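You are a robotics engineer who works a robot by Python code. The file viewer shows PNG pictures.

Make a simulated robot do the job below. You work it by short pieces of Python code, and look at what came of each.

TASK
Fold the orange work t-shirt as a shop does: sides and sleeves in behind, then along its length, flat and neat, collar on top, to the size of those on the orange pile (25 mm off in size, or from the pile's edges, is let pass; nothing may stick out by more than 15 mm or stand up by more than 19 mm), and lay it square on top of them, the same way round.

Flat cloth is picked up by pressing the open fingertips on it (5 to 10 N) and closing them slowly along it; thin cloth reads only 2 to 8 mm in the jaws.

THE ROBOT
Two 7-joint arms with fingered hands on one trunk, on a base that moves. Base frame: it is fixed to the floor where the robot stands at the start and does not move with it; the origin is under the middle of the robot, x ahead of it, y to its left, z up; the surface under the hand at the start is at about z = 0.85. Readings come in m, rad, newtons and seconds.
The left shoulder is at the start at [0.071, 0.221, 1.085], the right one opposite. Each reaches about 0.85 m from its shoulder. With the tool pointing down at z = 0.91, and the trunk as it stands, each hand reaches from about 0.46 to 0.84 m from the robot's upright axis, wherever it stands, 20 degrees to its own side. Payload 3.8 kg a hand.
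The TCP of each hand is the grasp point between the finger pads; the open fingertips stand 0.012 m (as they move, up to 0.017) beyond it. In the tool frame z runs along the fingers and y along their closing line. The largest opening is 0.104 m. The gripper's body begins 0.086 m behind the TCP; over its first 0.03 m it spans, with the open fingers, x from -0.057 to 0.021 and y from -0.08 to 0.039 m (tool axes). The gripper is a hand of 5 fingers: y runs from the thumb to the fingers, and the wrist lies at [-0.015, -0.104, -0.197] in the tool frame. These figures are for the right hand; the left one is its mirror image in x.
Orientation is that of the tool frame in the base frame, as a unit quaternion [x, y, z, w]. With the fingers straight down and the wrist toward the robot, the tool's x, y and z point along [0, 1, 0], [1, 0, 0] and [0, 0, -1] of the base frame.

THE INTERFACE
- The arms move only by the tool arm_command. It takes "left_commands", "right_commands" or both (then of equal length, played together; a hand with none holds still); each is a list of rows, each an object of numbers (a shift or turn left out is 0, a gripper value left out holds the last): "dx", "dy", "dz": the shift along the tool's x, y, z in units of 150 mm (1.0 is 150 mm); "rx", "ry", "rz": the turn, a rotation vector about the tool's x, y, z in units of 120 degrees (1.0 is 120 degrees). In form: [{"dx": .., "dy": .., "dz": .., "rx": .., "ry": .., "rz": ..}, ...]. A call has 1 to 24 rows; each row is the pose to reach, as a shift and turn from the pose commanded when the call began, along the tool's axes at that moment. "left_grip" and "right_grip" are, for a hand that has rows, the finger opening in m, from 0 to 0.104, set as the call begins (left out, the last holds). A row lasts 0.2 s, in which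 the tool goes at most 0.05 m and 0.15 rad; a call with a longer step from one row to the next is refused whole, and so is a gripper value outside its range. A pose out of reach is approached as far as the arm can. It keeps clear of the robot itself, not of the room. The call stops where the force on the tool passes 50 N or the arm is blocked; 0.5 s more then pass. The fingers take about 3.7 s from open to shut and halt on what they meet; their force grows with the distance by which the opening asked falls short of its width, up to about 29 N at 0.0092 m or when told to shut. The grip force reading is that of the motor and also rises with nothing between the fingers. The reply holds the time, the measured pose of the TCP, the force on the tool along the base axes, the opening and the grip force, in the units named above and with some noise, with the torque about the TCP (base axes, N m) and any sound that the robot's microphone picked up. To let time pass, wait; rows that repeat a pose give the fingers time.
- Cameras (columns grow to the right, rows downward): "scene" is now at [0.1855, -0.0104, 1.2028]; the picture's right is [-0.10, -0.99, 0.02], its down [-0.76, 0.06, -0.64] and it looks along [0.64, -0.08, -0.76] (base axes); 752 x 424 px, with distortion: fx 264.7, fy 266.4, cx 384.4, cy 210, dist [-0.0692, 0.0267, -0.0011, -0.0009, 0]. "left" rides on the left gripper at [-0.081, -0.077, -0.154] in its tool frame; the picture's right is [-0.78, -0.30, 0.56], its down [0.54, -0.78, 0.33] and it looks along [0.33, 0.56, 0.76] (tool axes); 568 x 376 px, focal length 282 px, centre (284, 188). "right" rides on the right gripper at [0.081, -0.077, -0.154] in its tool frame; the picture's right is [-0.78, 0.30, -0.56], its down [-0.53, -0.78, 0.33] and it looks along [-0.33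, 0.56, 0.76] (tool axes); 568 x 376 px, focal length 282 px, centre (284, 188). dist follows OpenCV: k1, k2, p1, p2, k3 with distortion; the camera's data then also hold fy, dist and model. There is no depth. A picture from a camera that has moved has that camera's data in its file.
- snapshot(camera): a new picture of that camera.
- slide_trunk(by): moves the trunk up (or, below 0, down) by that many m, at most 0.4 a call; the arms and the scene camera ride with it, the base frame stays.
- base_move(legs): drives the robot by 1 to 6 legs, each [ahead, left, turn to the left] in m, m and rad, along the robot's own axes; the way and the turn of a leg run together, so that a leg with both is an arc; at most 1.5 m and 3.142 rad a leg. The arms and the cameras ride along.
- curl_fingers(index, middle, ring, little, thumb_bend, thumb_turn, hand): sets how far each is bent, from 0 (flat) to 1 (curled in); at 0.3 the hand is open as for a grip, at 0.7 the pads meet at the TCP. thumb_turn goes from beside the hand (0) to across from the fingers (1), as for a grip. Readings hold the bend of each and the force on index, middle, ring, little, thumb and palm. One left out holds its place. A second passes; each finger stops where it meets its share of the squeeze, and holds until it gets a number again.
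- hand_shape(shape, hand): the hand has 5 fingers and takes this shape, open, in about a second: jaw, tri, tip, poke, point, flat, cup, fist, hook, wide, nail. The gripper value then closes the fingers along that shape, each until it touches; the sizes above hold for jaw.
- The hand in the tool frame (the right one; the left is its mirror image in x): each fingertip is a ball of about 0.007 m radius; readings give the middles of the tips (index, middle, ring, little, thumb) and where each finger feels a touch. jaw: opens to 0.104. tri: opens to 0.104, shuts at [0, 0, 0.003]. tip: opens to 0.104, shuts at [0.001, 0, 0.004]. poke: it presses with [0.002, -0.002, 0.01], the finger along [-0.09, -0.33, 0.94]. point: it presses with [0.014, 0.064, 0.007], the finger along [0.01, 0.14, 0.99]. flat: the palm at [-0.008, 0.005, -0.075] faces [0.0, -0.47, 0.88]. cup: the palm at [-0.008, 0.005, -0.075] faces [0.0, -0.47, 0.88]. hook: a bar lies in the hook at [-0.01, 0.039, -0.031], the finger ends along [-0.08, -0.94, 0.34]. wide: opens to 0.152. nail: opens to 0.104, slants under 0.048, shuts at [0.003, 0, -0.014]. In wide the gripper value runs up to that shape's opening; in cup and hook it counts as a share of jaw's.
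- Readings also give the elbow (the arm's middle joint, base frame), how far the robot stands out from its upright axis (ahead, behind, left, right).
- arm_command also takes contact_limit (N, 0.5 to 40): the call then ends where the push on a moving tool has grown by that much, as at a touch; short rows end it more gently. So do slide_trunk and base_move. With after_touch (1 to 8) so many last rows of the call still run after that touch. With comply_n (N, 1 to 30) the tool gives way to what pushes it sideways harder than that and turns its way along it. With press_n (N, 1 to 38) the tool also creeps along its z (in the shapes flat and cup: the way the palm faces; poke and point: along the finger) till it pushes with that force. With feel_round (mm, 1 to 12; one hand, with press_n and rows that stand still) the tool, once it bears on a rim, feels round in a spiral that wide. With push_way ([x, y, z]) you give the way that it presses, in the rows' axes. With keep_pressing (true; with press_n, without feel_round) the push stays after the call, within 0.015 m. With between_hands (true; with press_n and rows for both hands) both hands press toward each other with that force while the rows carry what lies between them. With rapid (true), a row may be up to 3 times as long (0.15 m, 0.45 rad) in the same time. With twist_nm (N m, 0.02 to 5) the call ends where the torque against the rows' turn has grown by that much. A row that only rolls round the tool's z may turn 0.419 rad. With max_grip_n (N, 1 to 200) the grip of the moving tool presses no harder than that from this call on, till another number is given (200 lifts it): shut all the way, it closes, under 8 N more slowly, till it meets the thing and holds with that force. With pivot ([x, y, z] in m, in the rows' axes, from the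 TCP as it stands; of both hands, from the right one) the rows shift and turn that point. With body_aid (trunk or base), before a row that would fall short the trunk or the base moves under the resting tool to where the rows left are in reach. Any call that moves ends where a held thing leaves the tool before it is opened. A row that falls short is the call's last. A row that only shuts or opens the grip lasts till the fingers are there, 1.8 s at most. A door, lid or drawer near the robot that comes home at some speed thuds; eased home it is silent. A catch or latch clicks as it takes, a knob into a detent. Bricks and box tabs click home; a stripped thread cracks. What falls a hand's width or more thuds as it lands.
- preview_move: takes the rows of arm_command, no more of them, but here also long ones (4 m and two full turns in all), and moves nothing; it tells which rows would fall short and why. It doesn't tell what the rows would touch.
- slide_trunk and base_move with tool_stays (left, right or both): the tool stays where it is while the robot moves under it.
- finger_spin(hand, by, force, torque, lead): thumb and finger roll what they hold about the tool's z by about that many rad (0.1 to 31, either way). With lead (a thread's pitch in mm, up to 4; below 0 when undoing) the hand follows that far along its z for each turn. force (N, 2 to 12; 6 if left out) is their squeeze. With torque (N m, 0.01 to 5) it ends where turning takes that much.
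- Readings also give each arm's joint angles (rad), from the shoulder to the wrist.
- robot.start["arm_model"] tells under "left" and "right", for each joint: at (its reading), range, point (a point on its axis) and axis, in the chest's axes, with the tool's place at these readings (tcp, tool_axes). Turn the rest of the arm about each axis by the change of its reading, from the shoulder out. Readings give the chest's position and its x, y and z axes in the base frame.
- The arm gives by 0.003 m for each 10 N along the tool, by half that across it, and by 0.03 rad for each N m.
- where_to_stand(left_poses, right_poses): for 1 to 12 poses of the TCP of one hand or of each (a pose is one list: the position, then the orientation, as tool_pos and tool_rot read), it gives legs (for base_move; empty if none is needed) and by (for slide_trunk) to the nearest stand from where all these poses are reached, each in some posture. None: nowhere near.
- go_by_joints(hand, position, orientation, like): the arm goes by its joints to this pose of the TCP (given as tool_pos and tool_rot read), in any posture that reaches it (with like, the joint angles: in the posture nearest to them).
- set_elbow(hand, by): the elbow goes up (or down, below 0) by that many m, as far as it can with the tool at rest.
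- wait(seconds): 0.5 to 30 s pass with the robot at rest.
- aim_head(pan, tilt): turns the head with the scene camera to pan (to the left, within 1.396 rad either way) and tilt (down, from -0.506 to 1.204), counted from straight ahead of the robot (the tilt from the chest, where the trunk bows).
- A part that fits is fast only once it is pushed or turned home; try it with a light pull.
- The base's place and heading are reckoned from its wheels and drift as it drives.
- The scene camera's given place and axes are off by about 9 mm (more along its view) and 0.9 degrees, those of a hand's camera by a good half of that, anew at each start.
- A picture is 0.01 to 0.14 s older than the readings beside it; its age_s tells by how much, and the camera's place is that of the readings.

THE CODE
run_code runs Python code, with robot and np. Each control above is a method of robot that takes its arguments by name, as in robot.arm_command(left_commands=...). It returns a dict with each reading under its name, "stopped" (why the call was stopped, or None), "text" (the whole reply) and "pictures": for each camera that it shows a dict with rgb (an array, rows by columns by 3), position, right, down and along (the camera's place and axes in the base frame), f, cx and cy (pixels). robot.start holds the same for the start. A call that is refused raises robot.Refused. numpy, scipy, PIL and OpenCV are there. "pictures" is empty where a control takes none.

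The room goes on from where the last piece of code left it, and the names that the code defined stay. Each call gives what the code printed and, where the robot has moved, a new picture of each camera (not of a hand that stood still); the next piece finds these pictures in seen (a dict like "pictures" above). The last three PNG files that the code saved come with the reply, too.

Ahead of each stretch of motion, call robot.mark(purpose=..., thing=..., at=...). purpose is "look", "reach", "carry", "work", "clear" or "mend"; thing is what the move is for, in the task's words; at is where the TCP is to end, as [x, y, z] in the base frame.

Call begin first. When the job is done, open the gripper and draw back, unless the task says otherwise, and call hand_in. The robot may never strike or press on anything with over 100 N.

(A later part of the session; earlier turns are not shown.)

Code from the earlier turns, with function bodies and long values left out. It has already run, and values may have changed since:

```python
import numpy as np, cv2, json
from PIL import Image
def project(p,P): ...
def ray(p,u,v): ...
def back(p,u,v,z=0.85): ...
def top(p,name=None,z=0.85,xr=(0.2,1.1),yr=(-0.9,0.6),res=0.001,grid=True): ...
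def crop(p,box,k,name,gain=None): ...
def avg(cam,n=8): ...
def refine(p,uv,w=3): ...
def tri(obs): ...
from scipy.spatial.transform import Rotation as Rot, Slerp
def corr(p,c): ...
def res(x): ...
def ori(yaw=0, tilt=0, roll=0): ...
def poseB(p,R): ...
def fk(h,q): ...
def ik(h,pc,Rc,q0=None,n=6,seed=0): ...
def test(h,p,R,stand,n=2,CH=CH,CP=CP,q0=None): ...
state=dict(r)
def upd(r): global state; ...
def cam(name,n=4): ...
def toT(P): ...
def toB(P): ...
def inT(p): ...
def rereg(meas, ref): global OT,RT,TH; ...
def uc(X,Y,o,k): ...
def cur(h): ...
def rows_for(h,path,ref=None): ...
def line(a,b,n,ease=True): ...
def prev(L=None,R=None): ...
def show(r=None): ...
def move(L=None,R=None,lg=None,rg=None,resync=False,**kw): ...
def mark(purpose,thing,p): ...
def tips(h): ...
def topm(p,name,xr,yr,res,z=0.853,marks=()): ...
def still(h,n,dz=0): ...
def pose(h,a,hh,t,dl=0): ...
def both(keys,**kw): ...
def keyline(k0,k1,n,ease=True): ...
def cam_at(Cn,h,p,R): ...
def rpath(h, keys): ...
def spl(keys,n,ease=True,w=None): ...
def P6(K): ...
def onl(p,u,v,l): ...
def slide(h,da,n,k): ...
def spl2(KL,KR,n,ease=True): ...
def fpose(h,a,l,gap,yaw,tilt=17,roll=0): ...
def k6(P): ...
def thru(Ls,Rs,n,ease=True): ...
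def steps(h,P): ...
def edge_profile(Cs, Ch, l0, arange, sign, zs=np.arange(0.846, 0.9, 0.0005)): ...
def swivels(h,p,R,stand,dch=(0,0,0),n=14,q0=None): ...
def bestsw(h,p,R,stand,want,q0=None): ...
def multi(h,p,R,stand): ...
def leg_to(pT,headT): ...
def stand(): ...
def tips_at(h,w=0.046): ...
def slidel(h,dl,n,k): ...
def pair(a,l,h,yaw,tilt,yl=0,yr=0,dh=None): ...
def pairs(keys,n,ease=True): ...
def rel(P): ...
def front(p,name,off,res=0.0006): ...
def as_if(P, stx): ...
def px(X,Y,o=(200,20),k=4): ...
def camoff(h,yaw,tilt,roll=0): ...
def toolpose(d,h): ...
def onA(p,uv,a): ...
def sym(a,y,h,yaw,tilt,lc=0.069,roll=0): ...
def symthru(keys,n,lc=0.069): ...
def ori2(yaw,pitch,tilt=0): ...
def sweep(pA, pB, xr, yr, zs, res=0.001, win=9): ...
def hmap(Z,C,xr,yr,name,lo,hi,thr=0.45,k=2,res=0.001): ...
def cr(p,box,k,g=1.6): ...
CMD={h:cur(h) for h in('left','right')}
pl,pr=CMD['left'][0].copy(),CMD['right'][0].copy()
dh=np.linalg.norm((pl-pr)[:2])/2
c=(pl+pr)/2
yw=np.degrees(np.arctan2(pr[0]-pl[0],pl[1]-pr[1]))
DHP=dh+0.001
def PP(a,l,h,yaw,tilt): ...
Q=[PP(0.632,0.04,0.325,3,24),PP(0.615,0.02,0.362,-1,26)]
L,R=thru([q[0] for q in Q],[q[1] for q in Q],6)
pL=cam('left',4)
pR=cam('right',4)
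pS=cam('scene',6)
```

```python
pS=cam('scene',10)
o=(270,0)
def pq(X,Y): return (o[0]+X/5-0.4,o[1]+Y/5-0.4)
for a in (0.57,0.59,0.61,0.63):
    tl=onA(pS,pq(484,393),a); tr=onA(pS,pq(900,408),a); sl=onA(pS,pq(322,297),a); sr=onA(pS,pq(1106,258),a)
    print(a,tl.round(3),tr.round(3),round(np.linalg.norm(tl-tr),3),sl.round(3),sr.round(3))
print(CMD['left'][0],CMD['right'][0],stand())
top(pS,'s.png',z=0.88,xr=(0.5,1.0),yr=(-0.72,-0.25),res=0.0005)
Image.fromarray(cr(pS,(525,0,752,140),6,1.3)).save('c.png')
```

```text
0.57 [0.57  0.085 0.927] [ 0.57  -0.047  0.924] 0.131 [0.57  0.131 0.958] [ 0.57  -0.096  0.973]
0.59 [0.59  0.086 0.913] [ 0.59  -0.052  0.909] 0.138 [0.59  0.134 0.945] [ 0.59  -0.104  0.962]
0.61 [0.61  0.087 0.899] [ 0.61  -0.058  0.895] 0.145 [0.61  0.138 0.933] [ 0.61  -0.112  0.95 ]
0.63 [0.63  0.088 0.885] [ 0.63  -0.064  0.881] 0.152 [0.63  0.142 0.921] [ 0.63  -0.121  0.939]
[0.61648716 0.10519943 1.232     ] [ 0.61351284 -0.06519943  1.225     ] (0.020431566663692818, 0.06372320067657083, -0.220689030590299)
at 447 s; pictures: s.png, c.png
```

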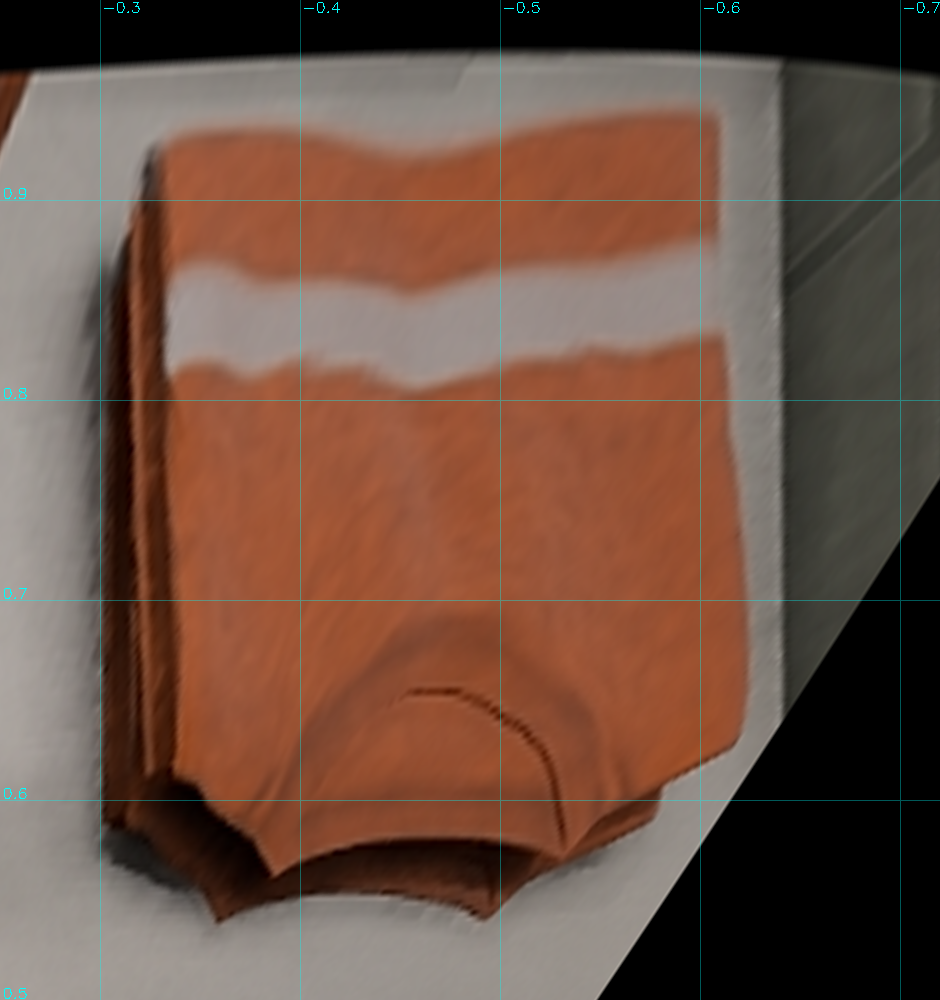

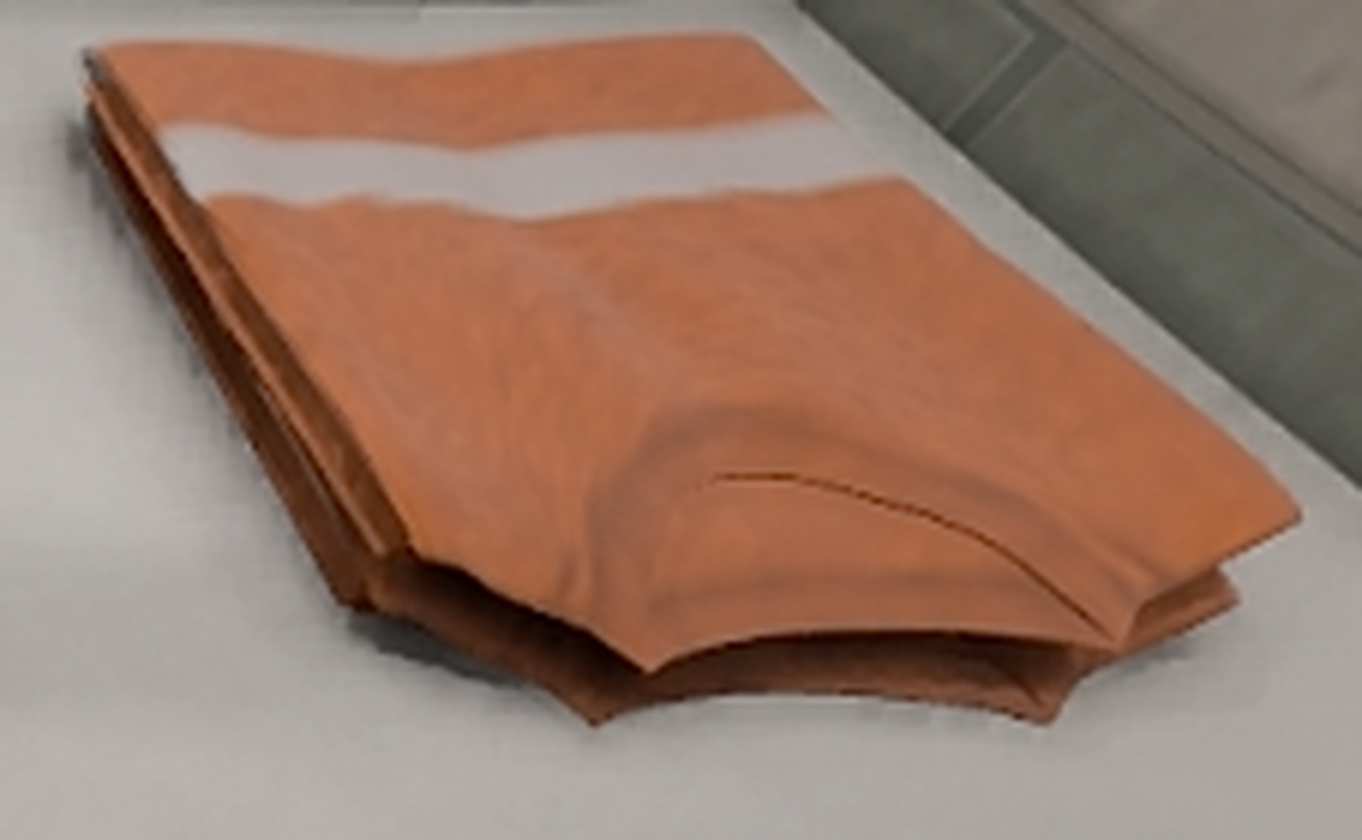

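```python
def PQ(a,l,h,yaw,tilt,yl=-23,yr=9): return pair(a,l,h,yaw,tilt,yl,yr,DHP)
s=stand(); S1=(0.001,-0.163,-13.0)
def rel(p,yaw,Sa,Sb):
    v=Rot.from_euler('z',Sb[2]-Sa[2],degrees=True).apply([p[0]-Sa[0],p[1]-Sa[1],0]); return Sb[0]+v[0],Sb[1]+v[1],yaw+Sb[2]-Sa[2]
a_,l_,y_=rel((0.533,-0.468),1.5,S1,s); print(a_,l_,y_)
mark('carry','orange work t-shirt',[0.89,-0.385,0.92])
Q=[PQ(a_,l_,0.374,y_,27)]
L,R=thru([q[0] for q in Q],[q[1] for q in Q],8)
t=prev(L,R); print(steps('left',L),steps('right',R),t[:200])
if t.startswith('every'):
    r=move(L,R); show()
    e=toT(state['right_elbow']); print('elbow after drive',np.round(rel(e,0,s,S1)[:2],3))
    w=CMD['right'][0]+CMD['right'][1].apply([-0.015,-0.104,-0.197]); print('wrist after drive',np.round(rel(w,0,s,S1)[:2],3))
    print([k for k in state if 'out' in k or 'stand' in k])
```

```text
0.6067184402497565 -0.11604526669376361 14.279310969409702
(np.float64(0.022), 0.022) (np.float64(0.021), 0.022) every row is in reach
left fingertips at the last pose, as now bent (base frame): [[0.546, -0.251, 1.246], [0.553, -0.237, 1.246], [0.556, -0.22, 1.246], [0.559, -0.204, 1.258], [0.534, -0.239, 1.241]
t 449.3 stopped None
left [ 0.5867 -0.0343  1.243 ] ypr [-8.3 26.7 -0.2] F [ 0.1 -0.4 -0.9] w 0.006 gf 28.4 ff [0.1, 0.0, 0.0, 0.0, 0.0, 0.0] elb [0.36 0.29 1.21] q [ 2.2   0.12 -1.15  1.43  0.89 -1.61  1.04]
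right [ 0.6268 -0.1986  1.2366] ypr [23.  26.7 -0. ] F [-0.8 -0.2  0.1] w 0.0015 gf 28.8 ff [0.1, 0.1, 0.1, 0.0, 0.1, 0.0] elb [ 0.25 -0.4   1.14] q [ 2.07  1.04 -1.07  1.56  1.54 -1.21  0.17]
elbow after drive [ 0.126 -0.665]
wrist after drive [ 0.359 -0.601]
['stands out', "left joints allow a turn about the tool's z of", "right joints allow a turn about the tool's z of", 'right hand out of reach, approached as far as the arm can']
at 449 s; pictures: scene, right, left
```

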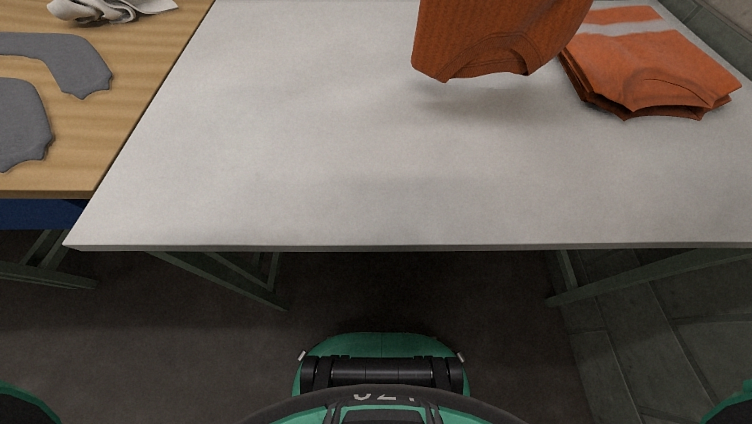

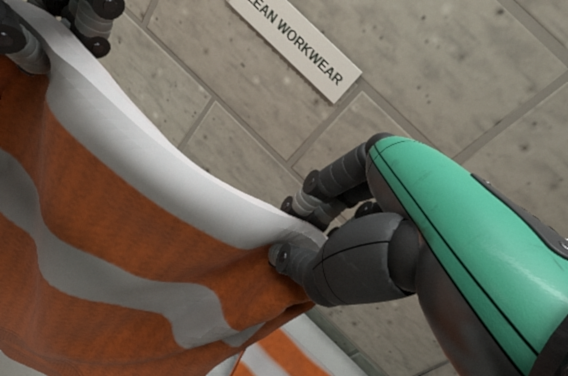

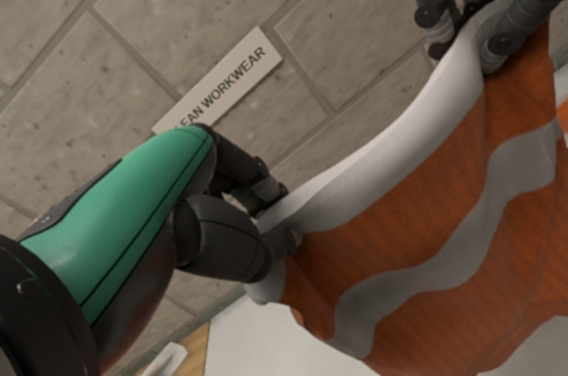

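```python
r=upd(robot.set_elbow(hand='right',by=-0.075)); CMD={h:cur(h) for h in('left','right')}; show()
e=toT(state['right_elbow']); ee=rel(e,0,stand(),S1); print('elbow after drive',np.round(ee[:2],3),e[2],state['stands out'])
if ee[1]>-0.642:
    r=upd(robot.base_move(legs=[leg_to(S1[:2],np.radians(S1[2]))])); CMD={h:cur(h) for h in('left','right')}; show(); print(stand())
    pS=cam('scene',8); Image.fromarray(cr(pS,(380,0,720,220),4,1.3)).save('s.png')
```

```text
t 452.1 stopped None
left [ 0.5872 -0.0342  1.2427] ypr [-8.5 26.7 -0.2] F [-0.2 -0.6 -1.2] w 0.006 gf 29.4 ff [0.1, 0.1, 0.1, 0.0, 0.1, 0.0] elb [0.36 0.29 1.21] q [ 2.21  0.12 -1.15  1.42  0.89 -1.61  1.04]
right [ 0.6277 -0.1988  1.237 ] ypr [23.1 27.1 -0.1] F [-0.3  0.2  0.5] w 0.0015 gf 29.2 ff [0.0, 0.1, 0.0, 0.0, 0.0, 0.0] elb [ 0.33 -0.34  1.07] q [ 1.64  0.7  -0.32  1.56  1.11 -1.59  0.07]
elbow after drive [ 0.209 -0.625] 1.0729 [0.64, 0.38, 0.33, 0.48]
t 454.6 stopped None
left [ 0.5317 -0.3822  1.243 ] ypr [-21.1  26.7  -0.1] F [-0.3 -0.7 -0.8] w 0.006 gf 29.0 ff [0.1, 0.1, 0.1, 0.1, 0.1, 0.0] elb [ 0.38 -0.02  1.21] q [ 2.21  0.12 -1.15  1.42  0.89 -1.61  1.04]
right [ 0.5354 -0.5518  1.2364] ypr [10.5 26.9 -0. ] F [-0.6 -0.1  0.3] w 0.0015 gf 28.7 ff [0.0, 0.1, 0.0, 0.0, 0.1, 0.0] elb [ 0.21 -0.62  1.07] q [ 1.64  0.7  -0.32  1.56  1.11 -1.59  0.07]
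(0.0034002285199394495, -0.1645082904043778, -12.711168964442244)
at 457 s; pictures: scene, right, left, s.png
```

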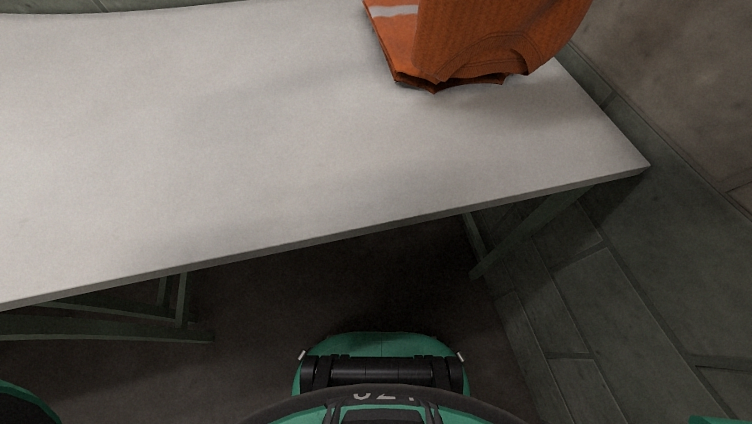

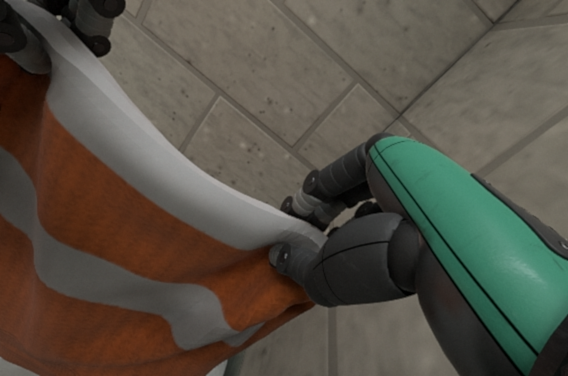

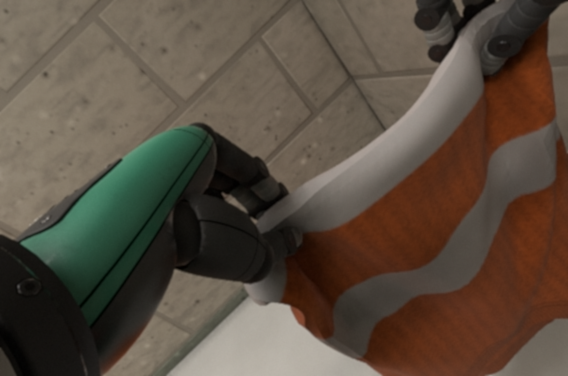

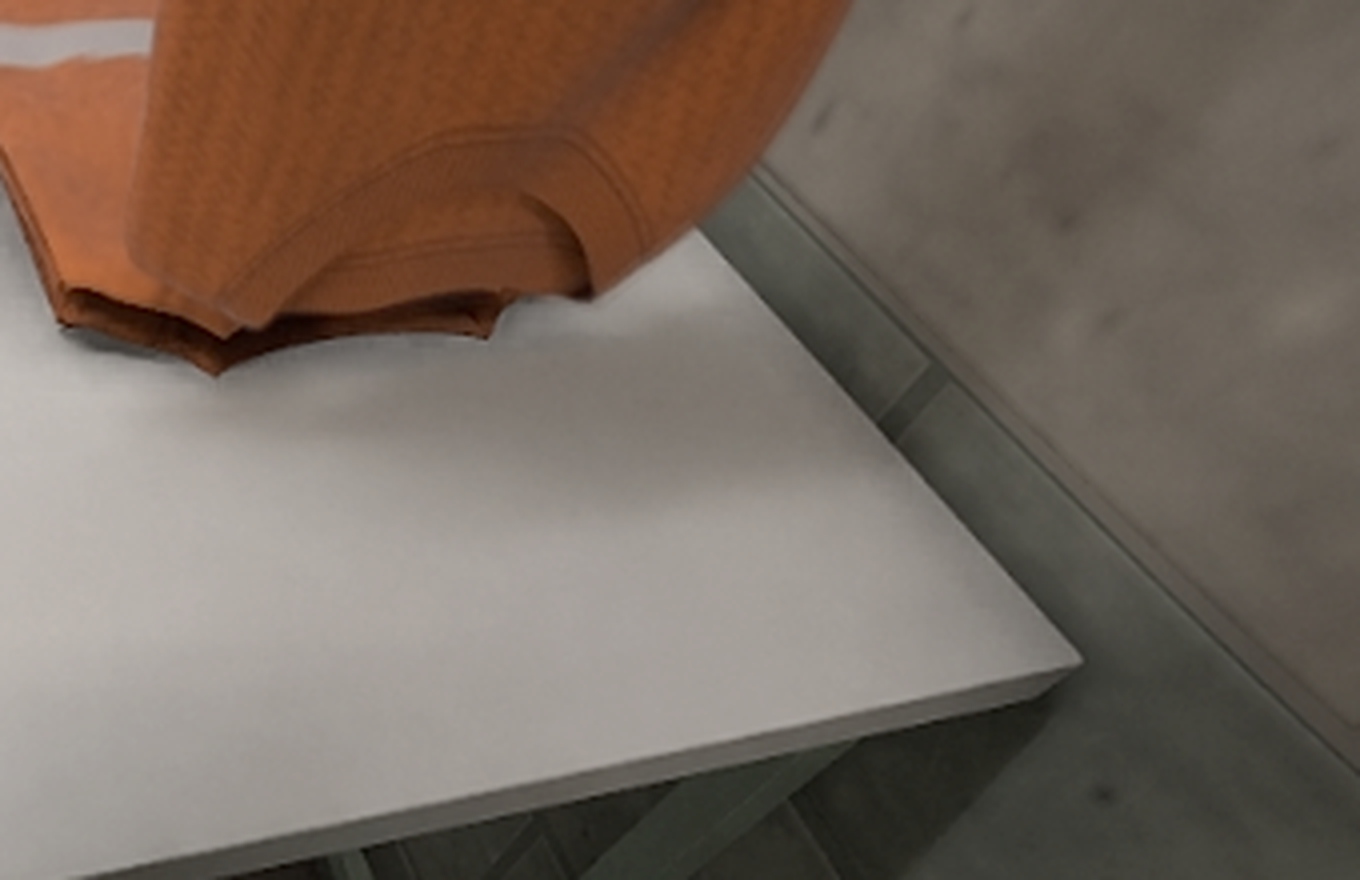

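```python
r=upd(robot.aim_head(pan=-0.33,tilt=0.62)); CMD={h:cur(h) for h in('left','right')}
P=[cam('scene',1) for i in range(6)]
print([round(float(np.abs(P[i]['rgb'].astype(float)-P[i+1]['rgb']).mean()),2) for i in range(5)])
pS=cam('scene',8); Image.fromarray(cr(pS,(200,0,580,260),4,1.4)).save('s.png')
top(pS,'c.png',z=0.85,xr=(0.28,1.06),yr=(-0.78,-0.1),res=0.0008)
```

```text
[2.24, 2.24, 2.24, 2.24, 2.23]
at 458 s; pictures: scene, s.png, c.png
```

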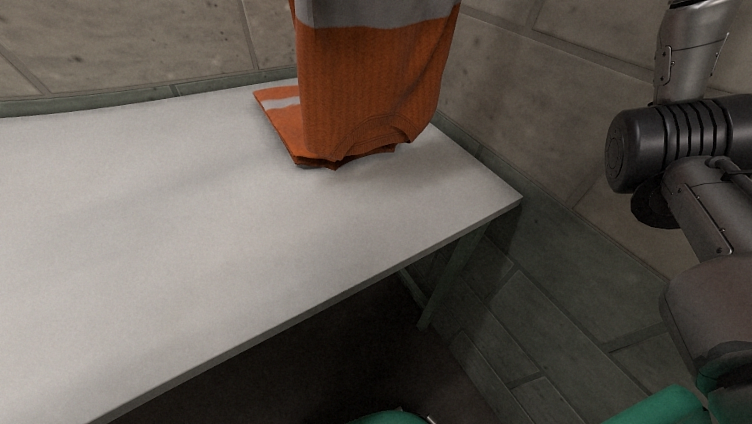

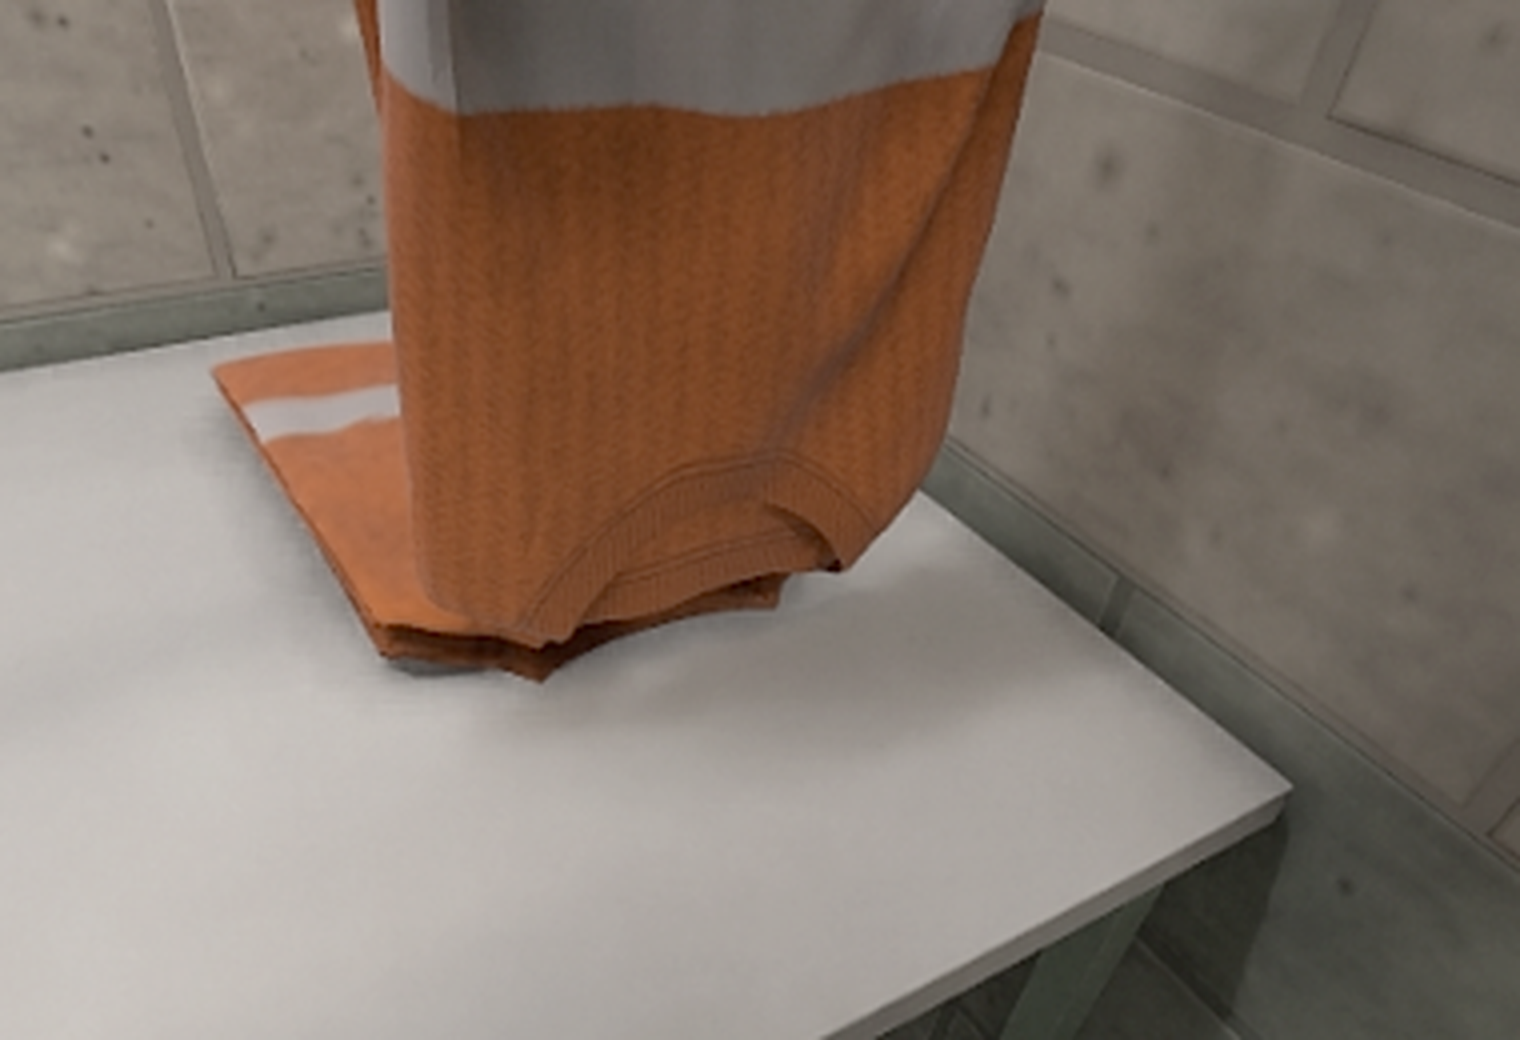

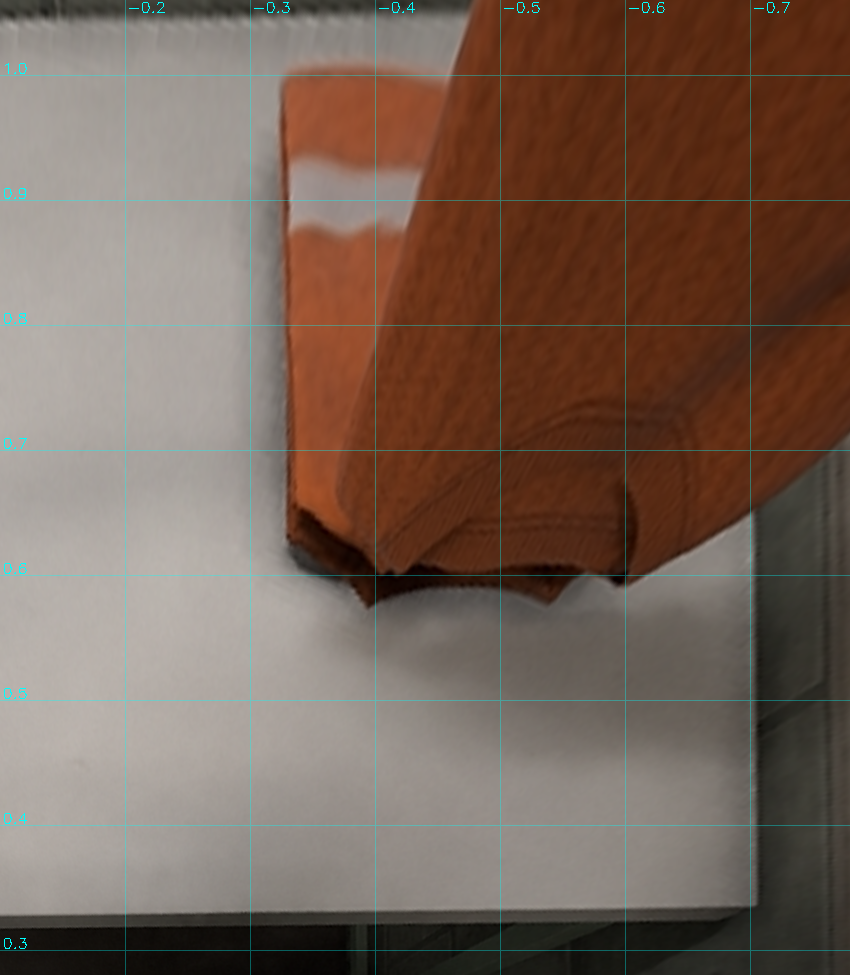

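```python
print(pS['position'].round(3))
K=[(0.533,-0.468,0.342,1.5,27),(0.548,-0.468,0.322,1.5,27),(0.59,-0.467,0.296,1.5,27),(0.64,-0.466,0.265,1.5,26)]
Q=[PQ(*k) for k in K]; L,R=thru([q[0] for q in Q],[q[1] for q in Q],12)
t=prev(L,R); print(steps('left',L),t[:100])
if t.startswith('every'):
    r=move(L,R); show()
    pS=cam('scene',6); Image.fromarray(cr(pS,(200,0,580,260),4,1.4)).save('s.png')
```

```text
[ 0.175 -0.235  1.203]
(np.float64(0.017), 0.005) every row is in reach
left fingertips at the last pose, as now bent (base frame): [[0.467, -0.595, 1
t 460.8 stopped None
left [ 0.6379 -0.3815  1.1347] ypr [-21.4  26.2  -0.1] F [-0.2 -0.5 -0.9] w 0.006 gf 29.2 ff [0.1, 0.1, 0.0, 0.0, 0.0, 0.0] elb [ 0.41 -0.    1.15] q [ 1.99  0.19 -1.28  1.36  0.76 -1.33  1.01]
right [ 0.6417 -0.5507  1.1283] ypr [10.6 26.1  0.2] F [-0.6  0.3  0.8] w 0.0015 gf 28.6 ff [0.0, 0.0, 0.1, 0.0, 0.1, 0.0] elb [ 0.23 -0.6   1.03] q [ 1.48  0.59 -0.41  1.37  1.   -1.3  -0.06]
at 461 s; pictures: scene, right, left, s.png
```

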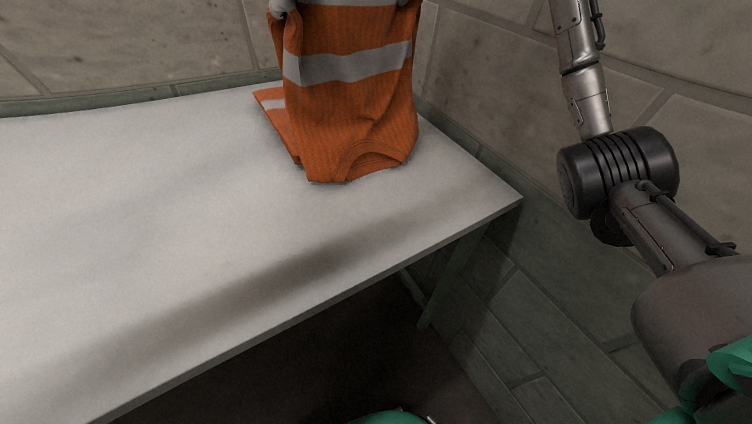

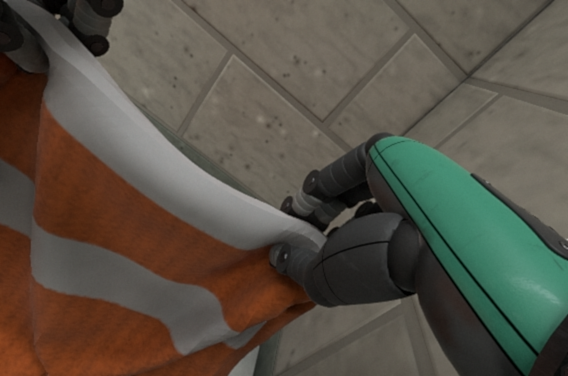

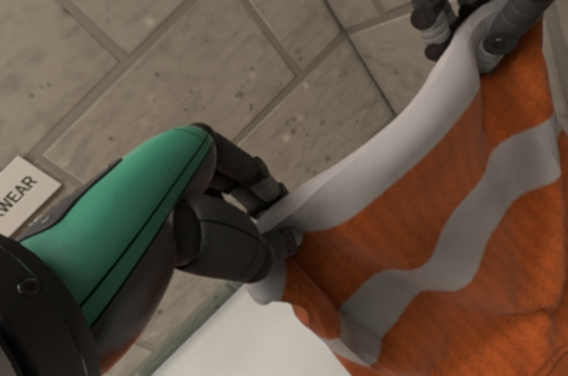

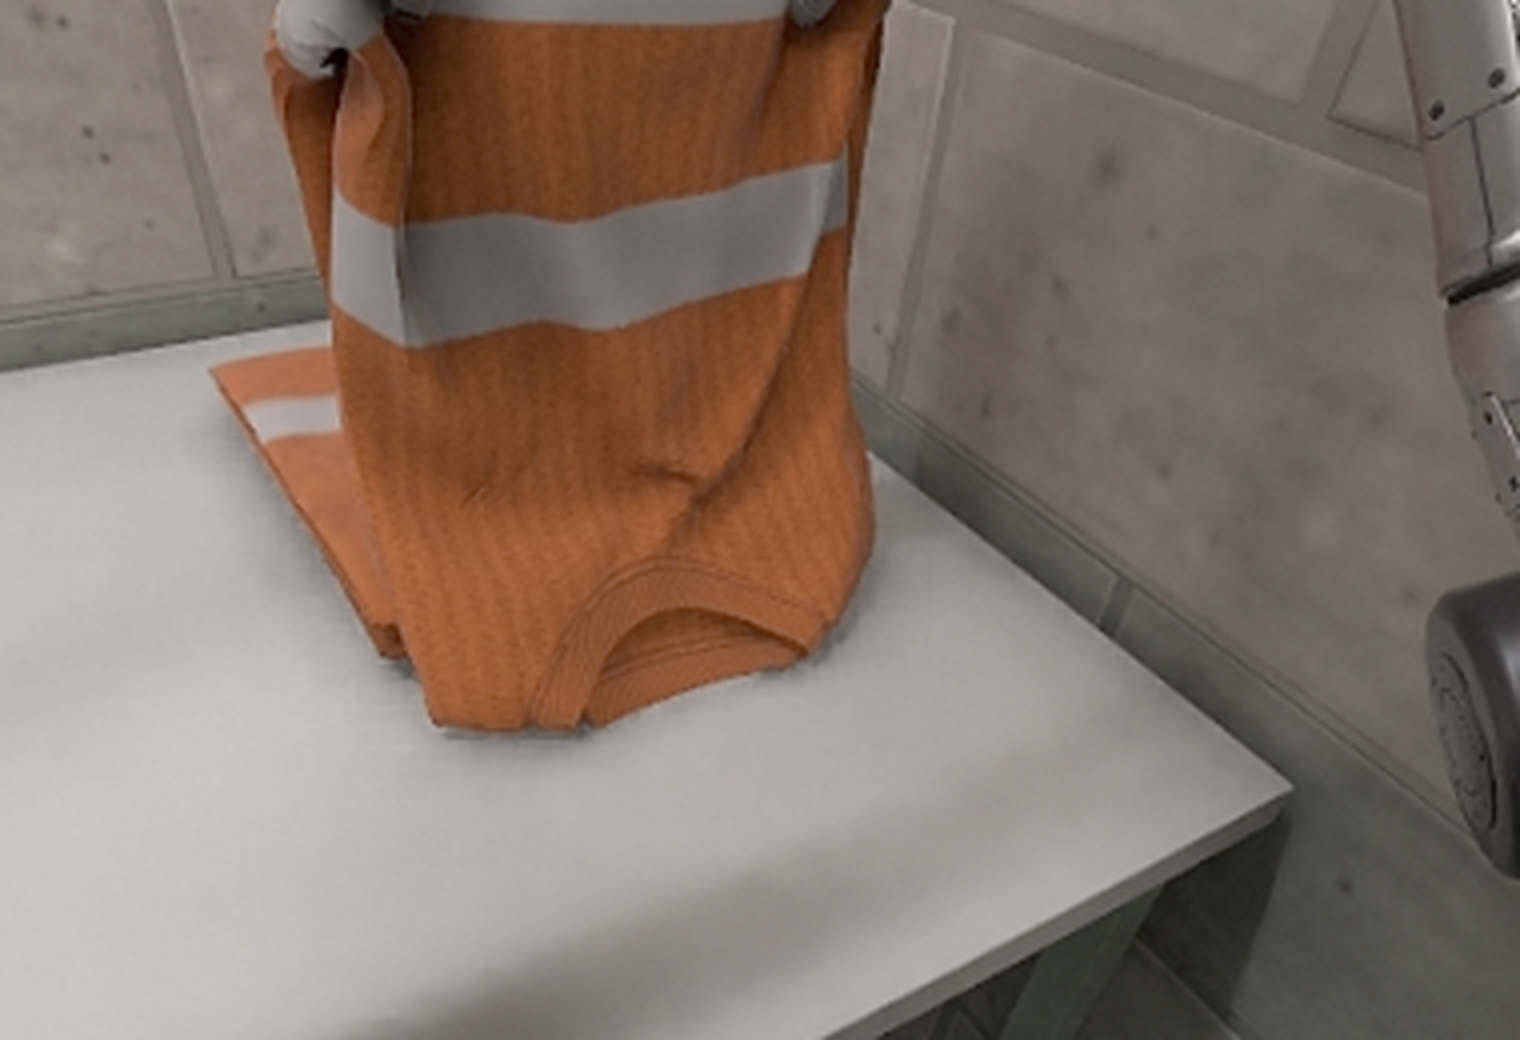

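```python
o=(200,0)
def pq(X,Y,k=4): return (o[0]+X/k-0.5+0.5/k,o[1]+Y/k-0.5+0.5/k)
for n,(X,Y),z in [('my Lsh',(433,722),0.862),('my Ltip',(583,725),0.855),('my Rtip',(808,655),0.858),('my Redge',(874,530),0.895),('my Ledge',(385,600),0.895),('pile Lsh top',(378,627),0.885),('pile Lsh low',(383,655),0.862),('pile far L',(212,370),0.885)]:
    print(n,back(pS,*pq(X,Y),z).round(3))
K=[(0.69,-0.465,0.236,1.5,26),(0.745,-0.463,0.20,1.5,26)]
Q=[PQ(*k) for k in K]; L,R=thru([q[0] for q in Q],[q[1] for q in Q],7)
t=prev(L,R); print(steps('left',L),t[:100])
if t.startswith('every'):
    r=move(L,R); show()
    pS=cam('scene',6); Image.fromarray(cr(pS,(200,0,580,260),4,1.4)).save('s.png')
```

```text
my Lsh [ 0.556 -0.332  0.862]
my Ltip [ 0.53  -0.397  0.855]
my Rtip [ 0.525 -0.526  0.858]
my Redge [ 0.564 -0.591  0.895]
my Ledge [ 0.612 -0.332  0.895]
pile Lsh top [ 0.606 -0.326  0.885]
pile Lsh low [ 0.614 -0.327  0.862]
pile far L [ 0.913 -0.317  0.885]
(np.float64(0.022), 0.0) every row is in reach
left fingertips at the last pose, as now bent (base frame): [[0.566, -0.63, 1.
t 463.2 stopped None
left [ 0.7422 -0.3777  1.0699] ypr [-21.3  26.1  -0.3] F [-0.5 -0.7 -0.8] w 0.006 gf 29.5 ff [0.1, 0.0, 0.0, 0.0, 0.1, 0.0] elb [ 0.41 -0.03  1.12] q [ 1.89  0.1  -1.32  0.96  0.74 -1.01  0.85]
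right [ 0.7464 -0.5478  1.0641] ypr [10.3 26.2  0.2] F [-1.   0.3  0.2] w 0.0015 gf 28.9 ff [0.0, 0.0, 0.0, 0.1, 0.0, 0.0] elb [ 0.28 -0.54  1.05] q [ 1.61  0.35 -0.48  0.82  0.95 -1.03 -0.31]
at 463 s; pictures: scene, right, left, s.png
```

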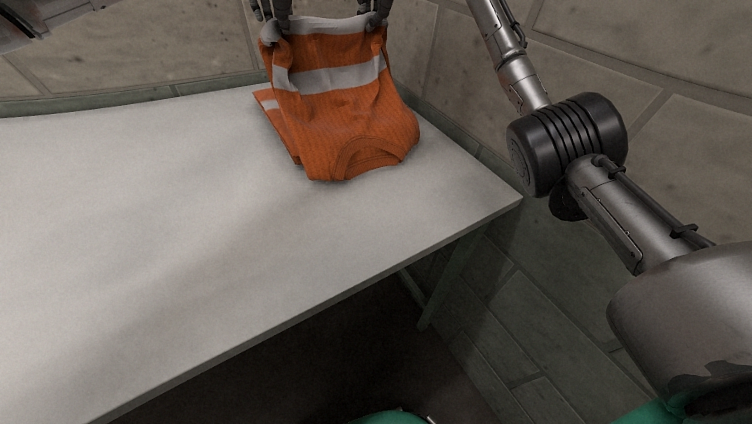

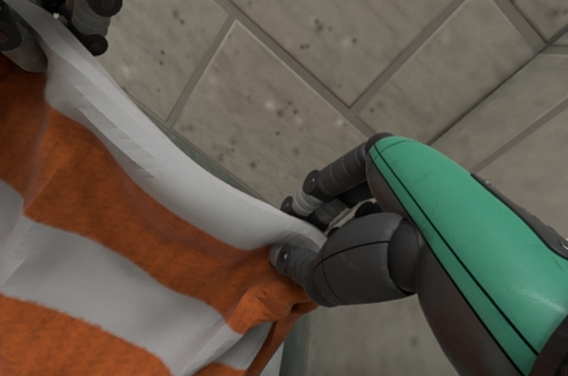

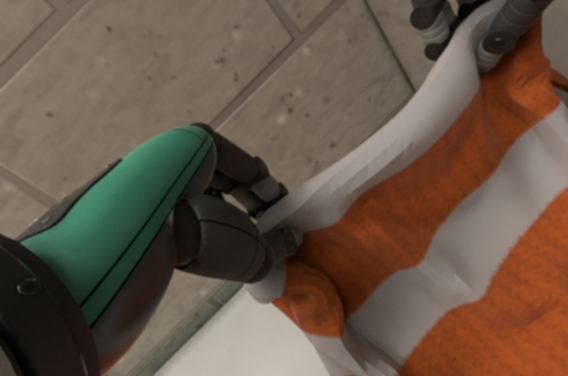

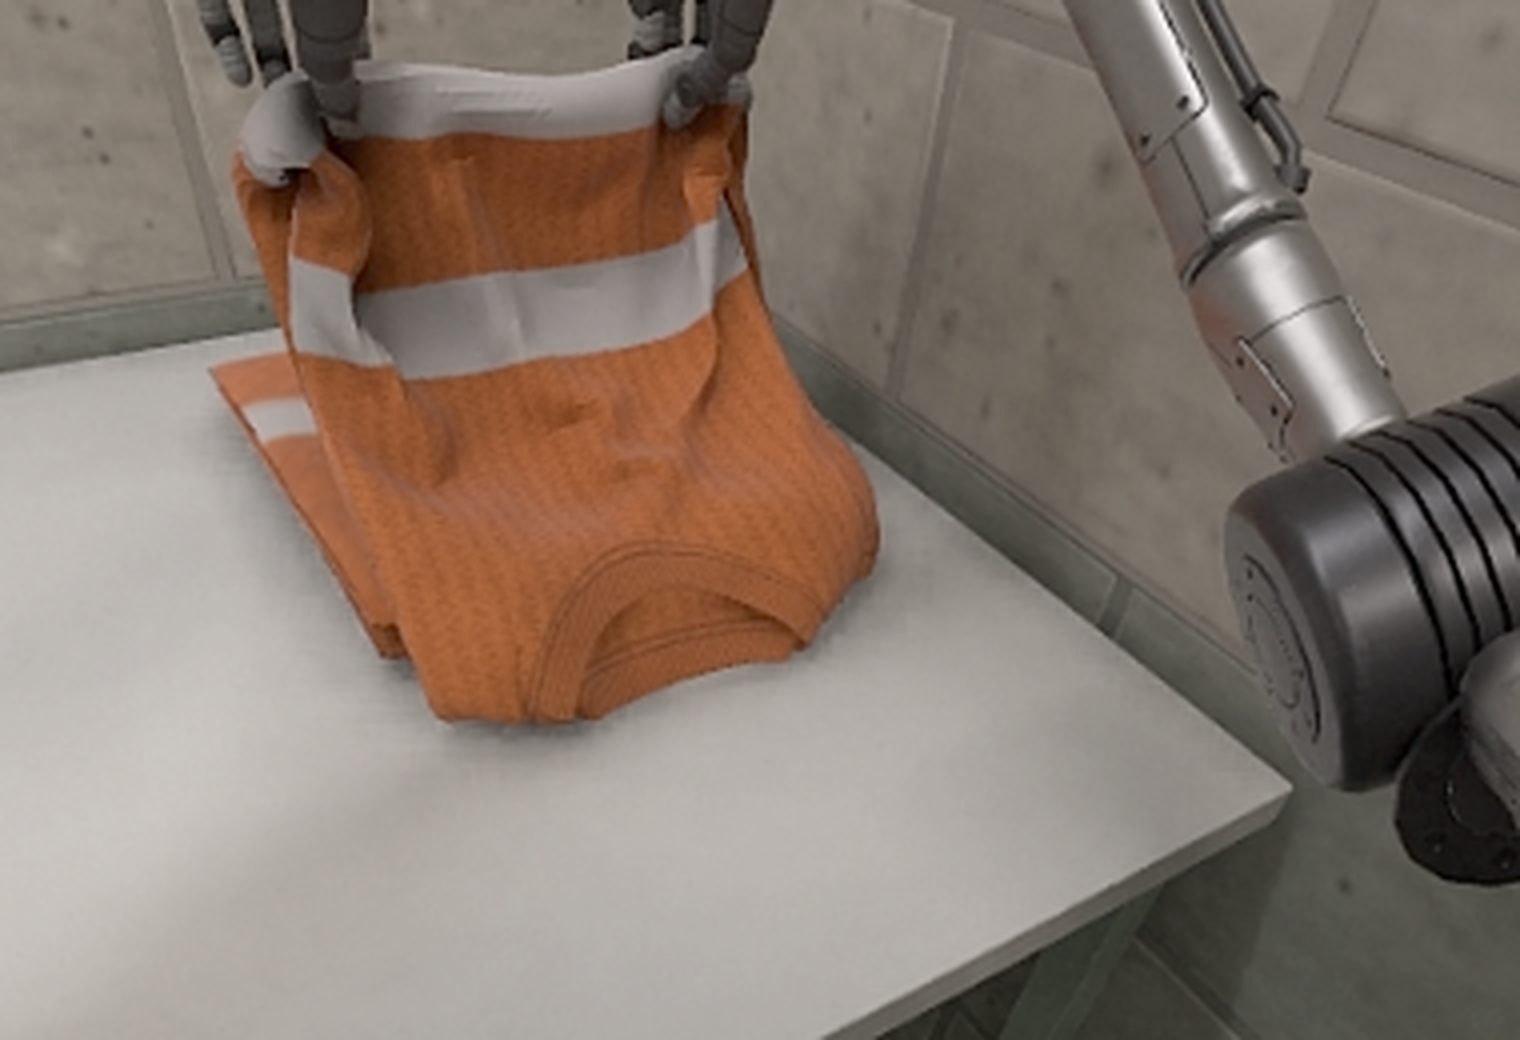

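```python
SF=(0.112,-0.195,-13.0)
r=upd(robot.base_move(legs=[leg_to(SF[:2],np.radians(SF[2]))],tool_stays='both')); CMD={h:cur(h) for h in('left','right')}; show(); print(stand())
K=[(0.80,-0.462,0.158,1.5,26),(0.85,-0.461,0.112,1.5,26)]
Q=[PQ(*k) for k in K]; L,R=thru([q[0] for q in Q],[q[1] for q in Q],8)
t=prev(L,R); print(steps('left',L),t[:100])
if t.startswith('every'):
    r=move(L,R); show()
pS=cam('scene',6); Image.fromarray(cr(pS,(200,20,620,300),4,1.4)).save('s.png')
top(pS,'c.png',z=0.9,xr=(0.45,1.0),yr=(-0.72,-0.22),res=0.0006)
```

```text
t 466.3 stopped None
left [ 0.7424 -0.3772  1.0701] ypr [-21.5  26.2  -0.1] F [-0.1 -0.6 -0.8] w 0.006 gf 29.6 ff [0.0, 0.0, 0.0, 0.0, 0.1, 0.0] elb [0.52 0.01 1.11] q [ 1.87  0.36 -1.31  1.6   0.68 -1.32  1.1 ]
right [ 0.7473 -0.547   1.0641] ypr [10.3 26.1  0.3] F [-0.6  0.2  0.5] w 0.0015 gf 28.7 ff [0.0, 0.0, 0.0, 0.1, 0.1, 0.0] elb [ 0.32 -0.63  0.98] q [ 1.3   0.61 -0.43  1.55  0.94 -1.22  0.04]
(0.11134298765094178, -0.1938907809588971, -13.11223942103382)
(np.float64(0.021), 0.001) every row is in reach
left fingertips at the last pose, as now bent (base frame): [[0.666, -0.665, 0
t 468.5 stopped None
left [ 0.8475 -0.376   0.9823] ypr [-21.4  25.9  -0.2] F [-0.8 -0.5 -0.8] w 0.006 gf 29.5 ff [0.0, 0.0, 0.1, 0.0, 0.1, 0.0] elb [ 0.53 -0.01  1.07] q [ 1.74  0.27 -1.38  1.21  0.6  -0.97  1.  ]
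right [ 0.8523 -0.5459  0.9743] ypr [10.6 26.  -0.2] F [-0.9  0.2  0.6] w 0.0015 gf 29.1 ff [0.1, 0.0, 0.1, 0.0, 0.0, 0.0] elb [ 0.37 -0.58  0.99] q [ 1.38  0.37 -0.52  1.02  0.9  -0.92 -0.21]
at 469 s; pictures: scene, right, left, s.png, c.png
```

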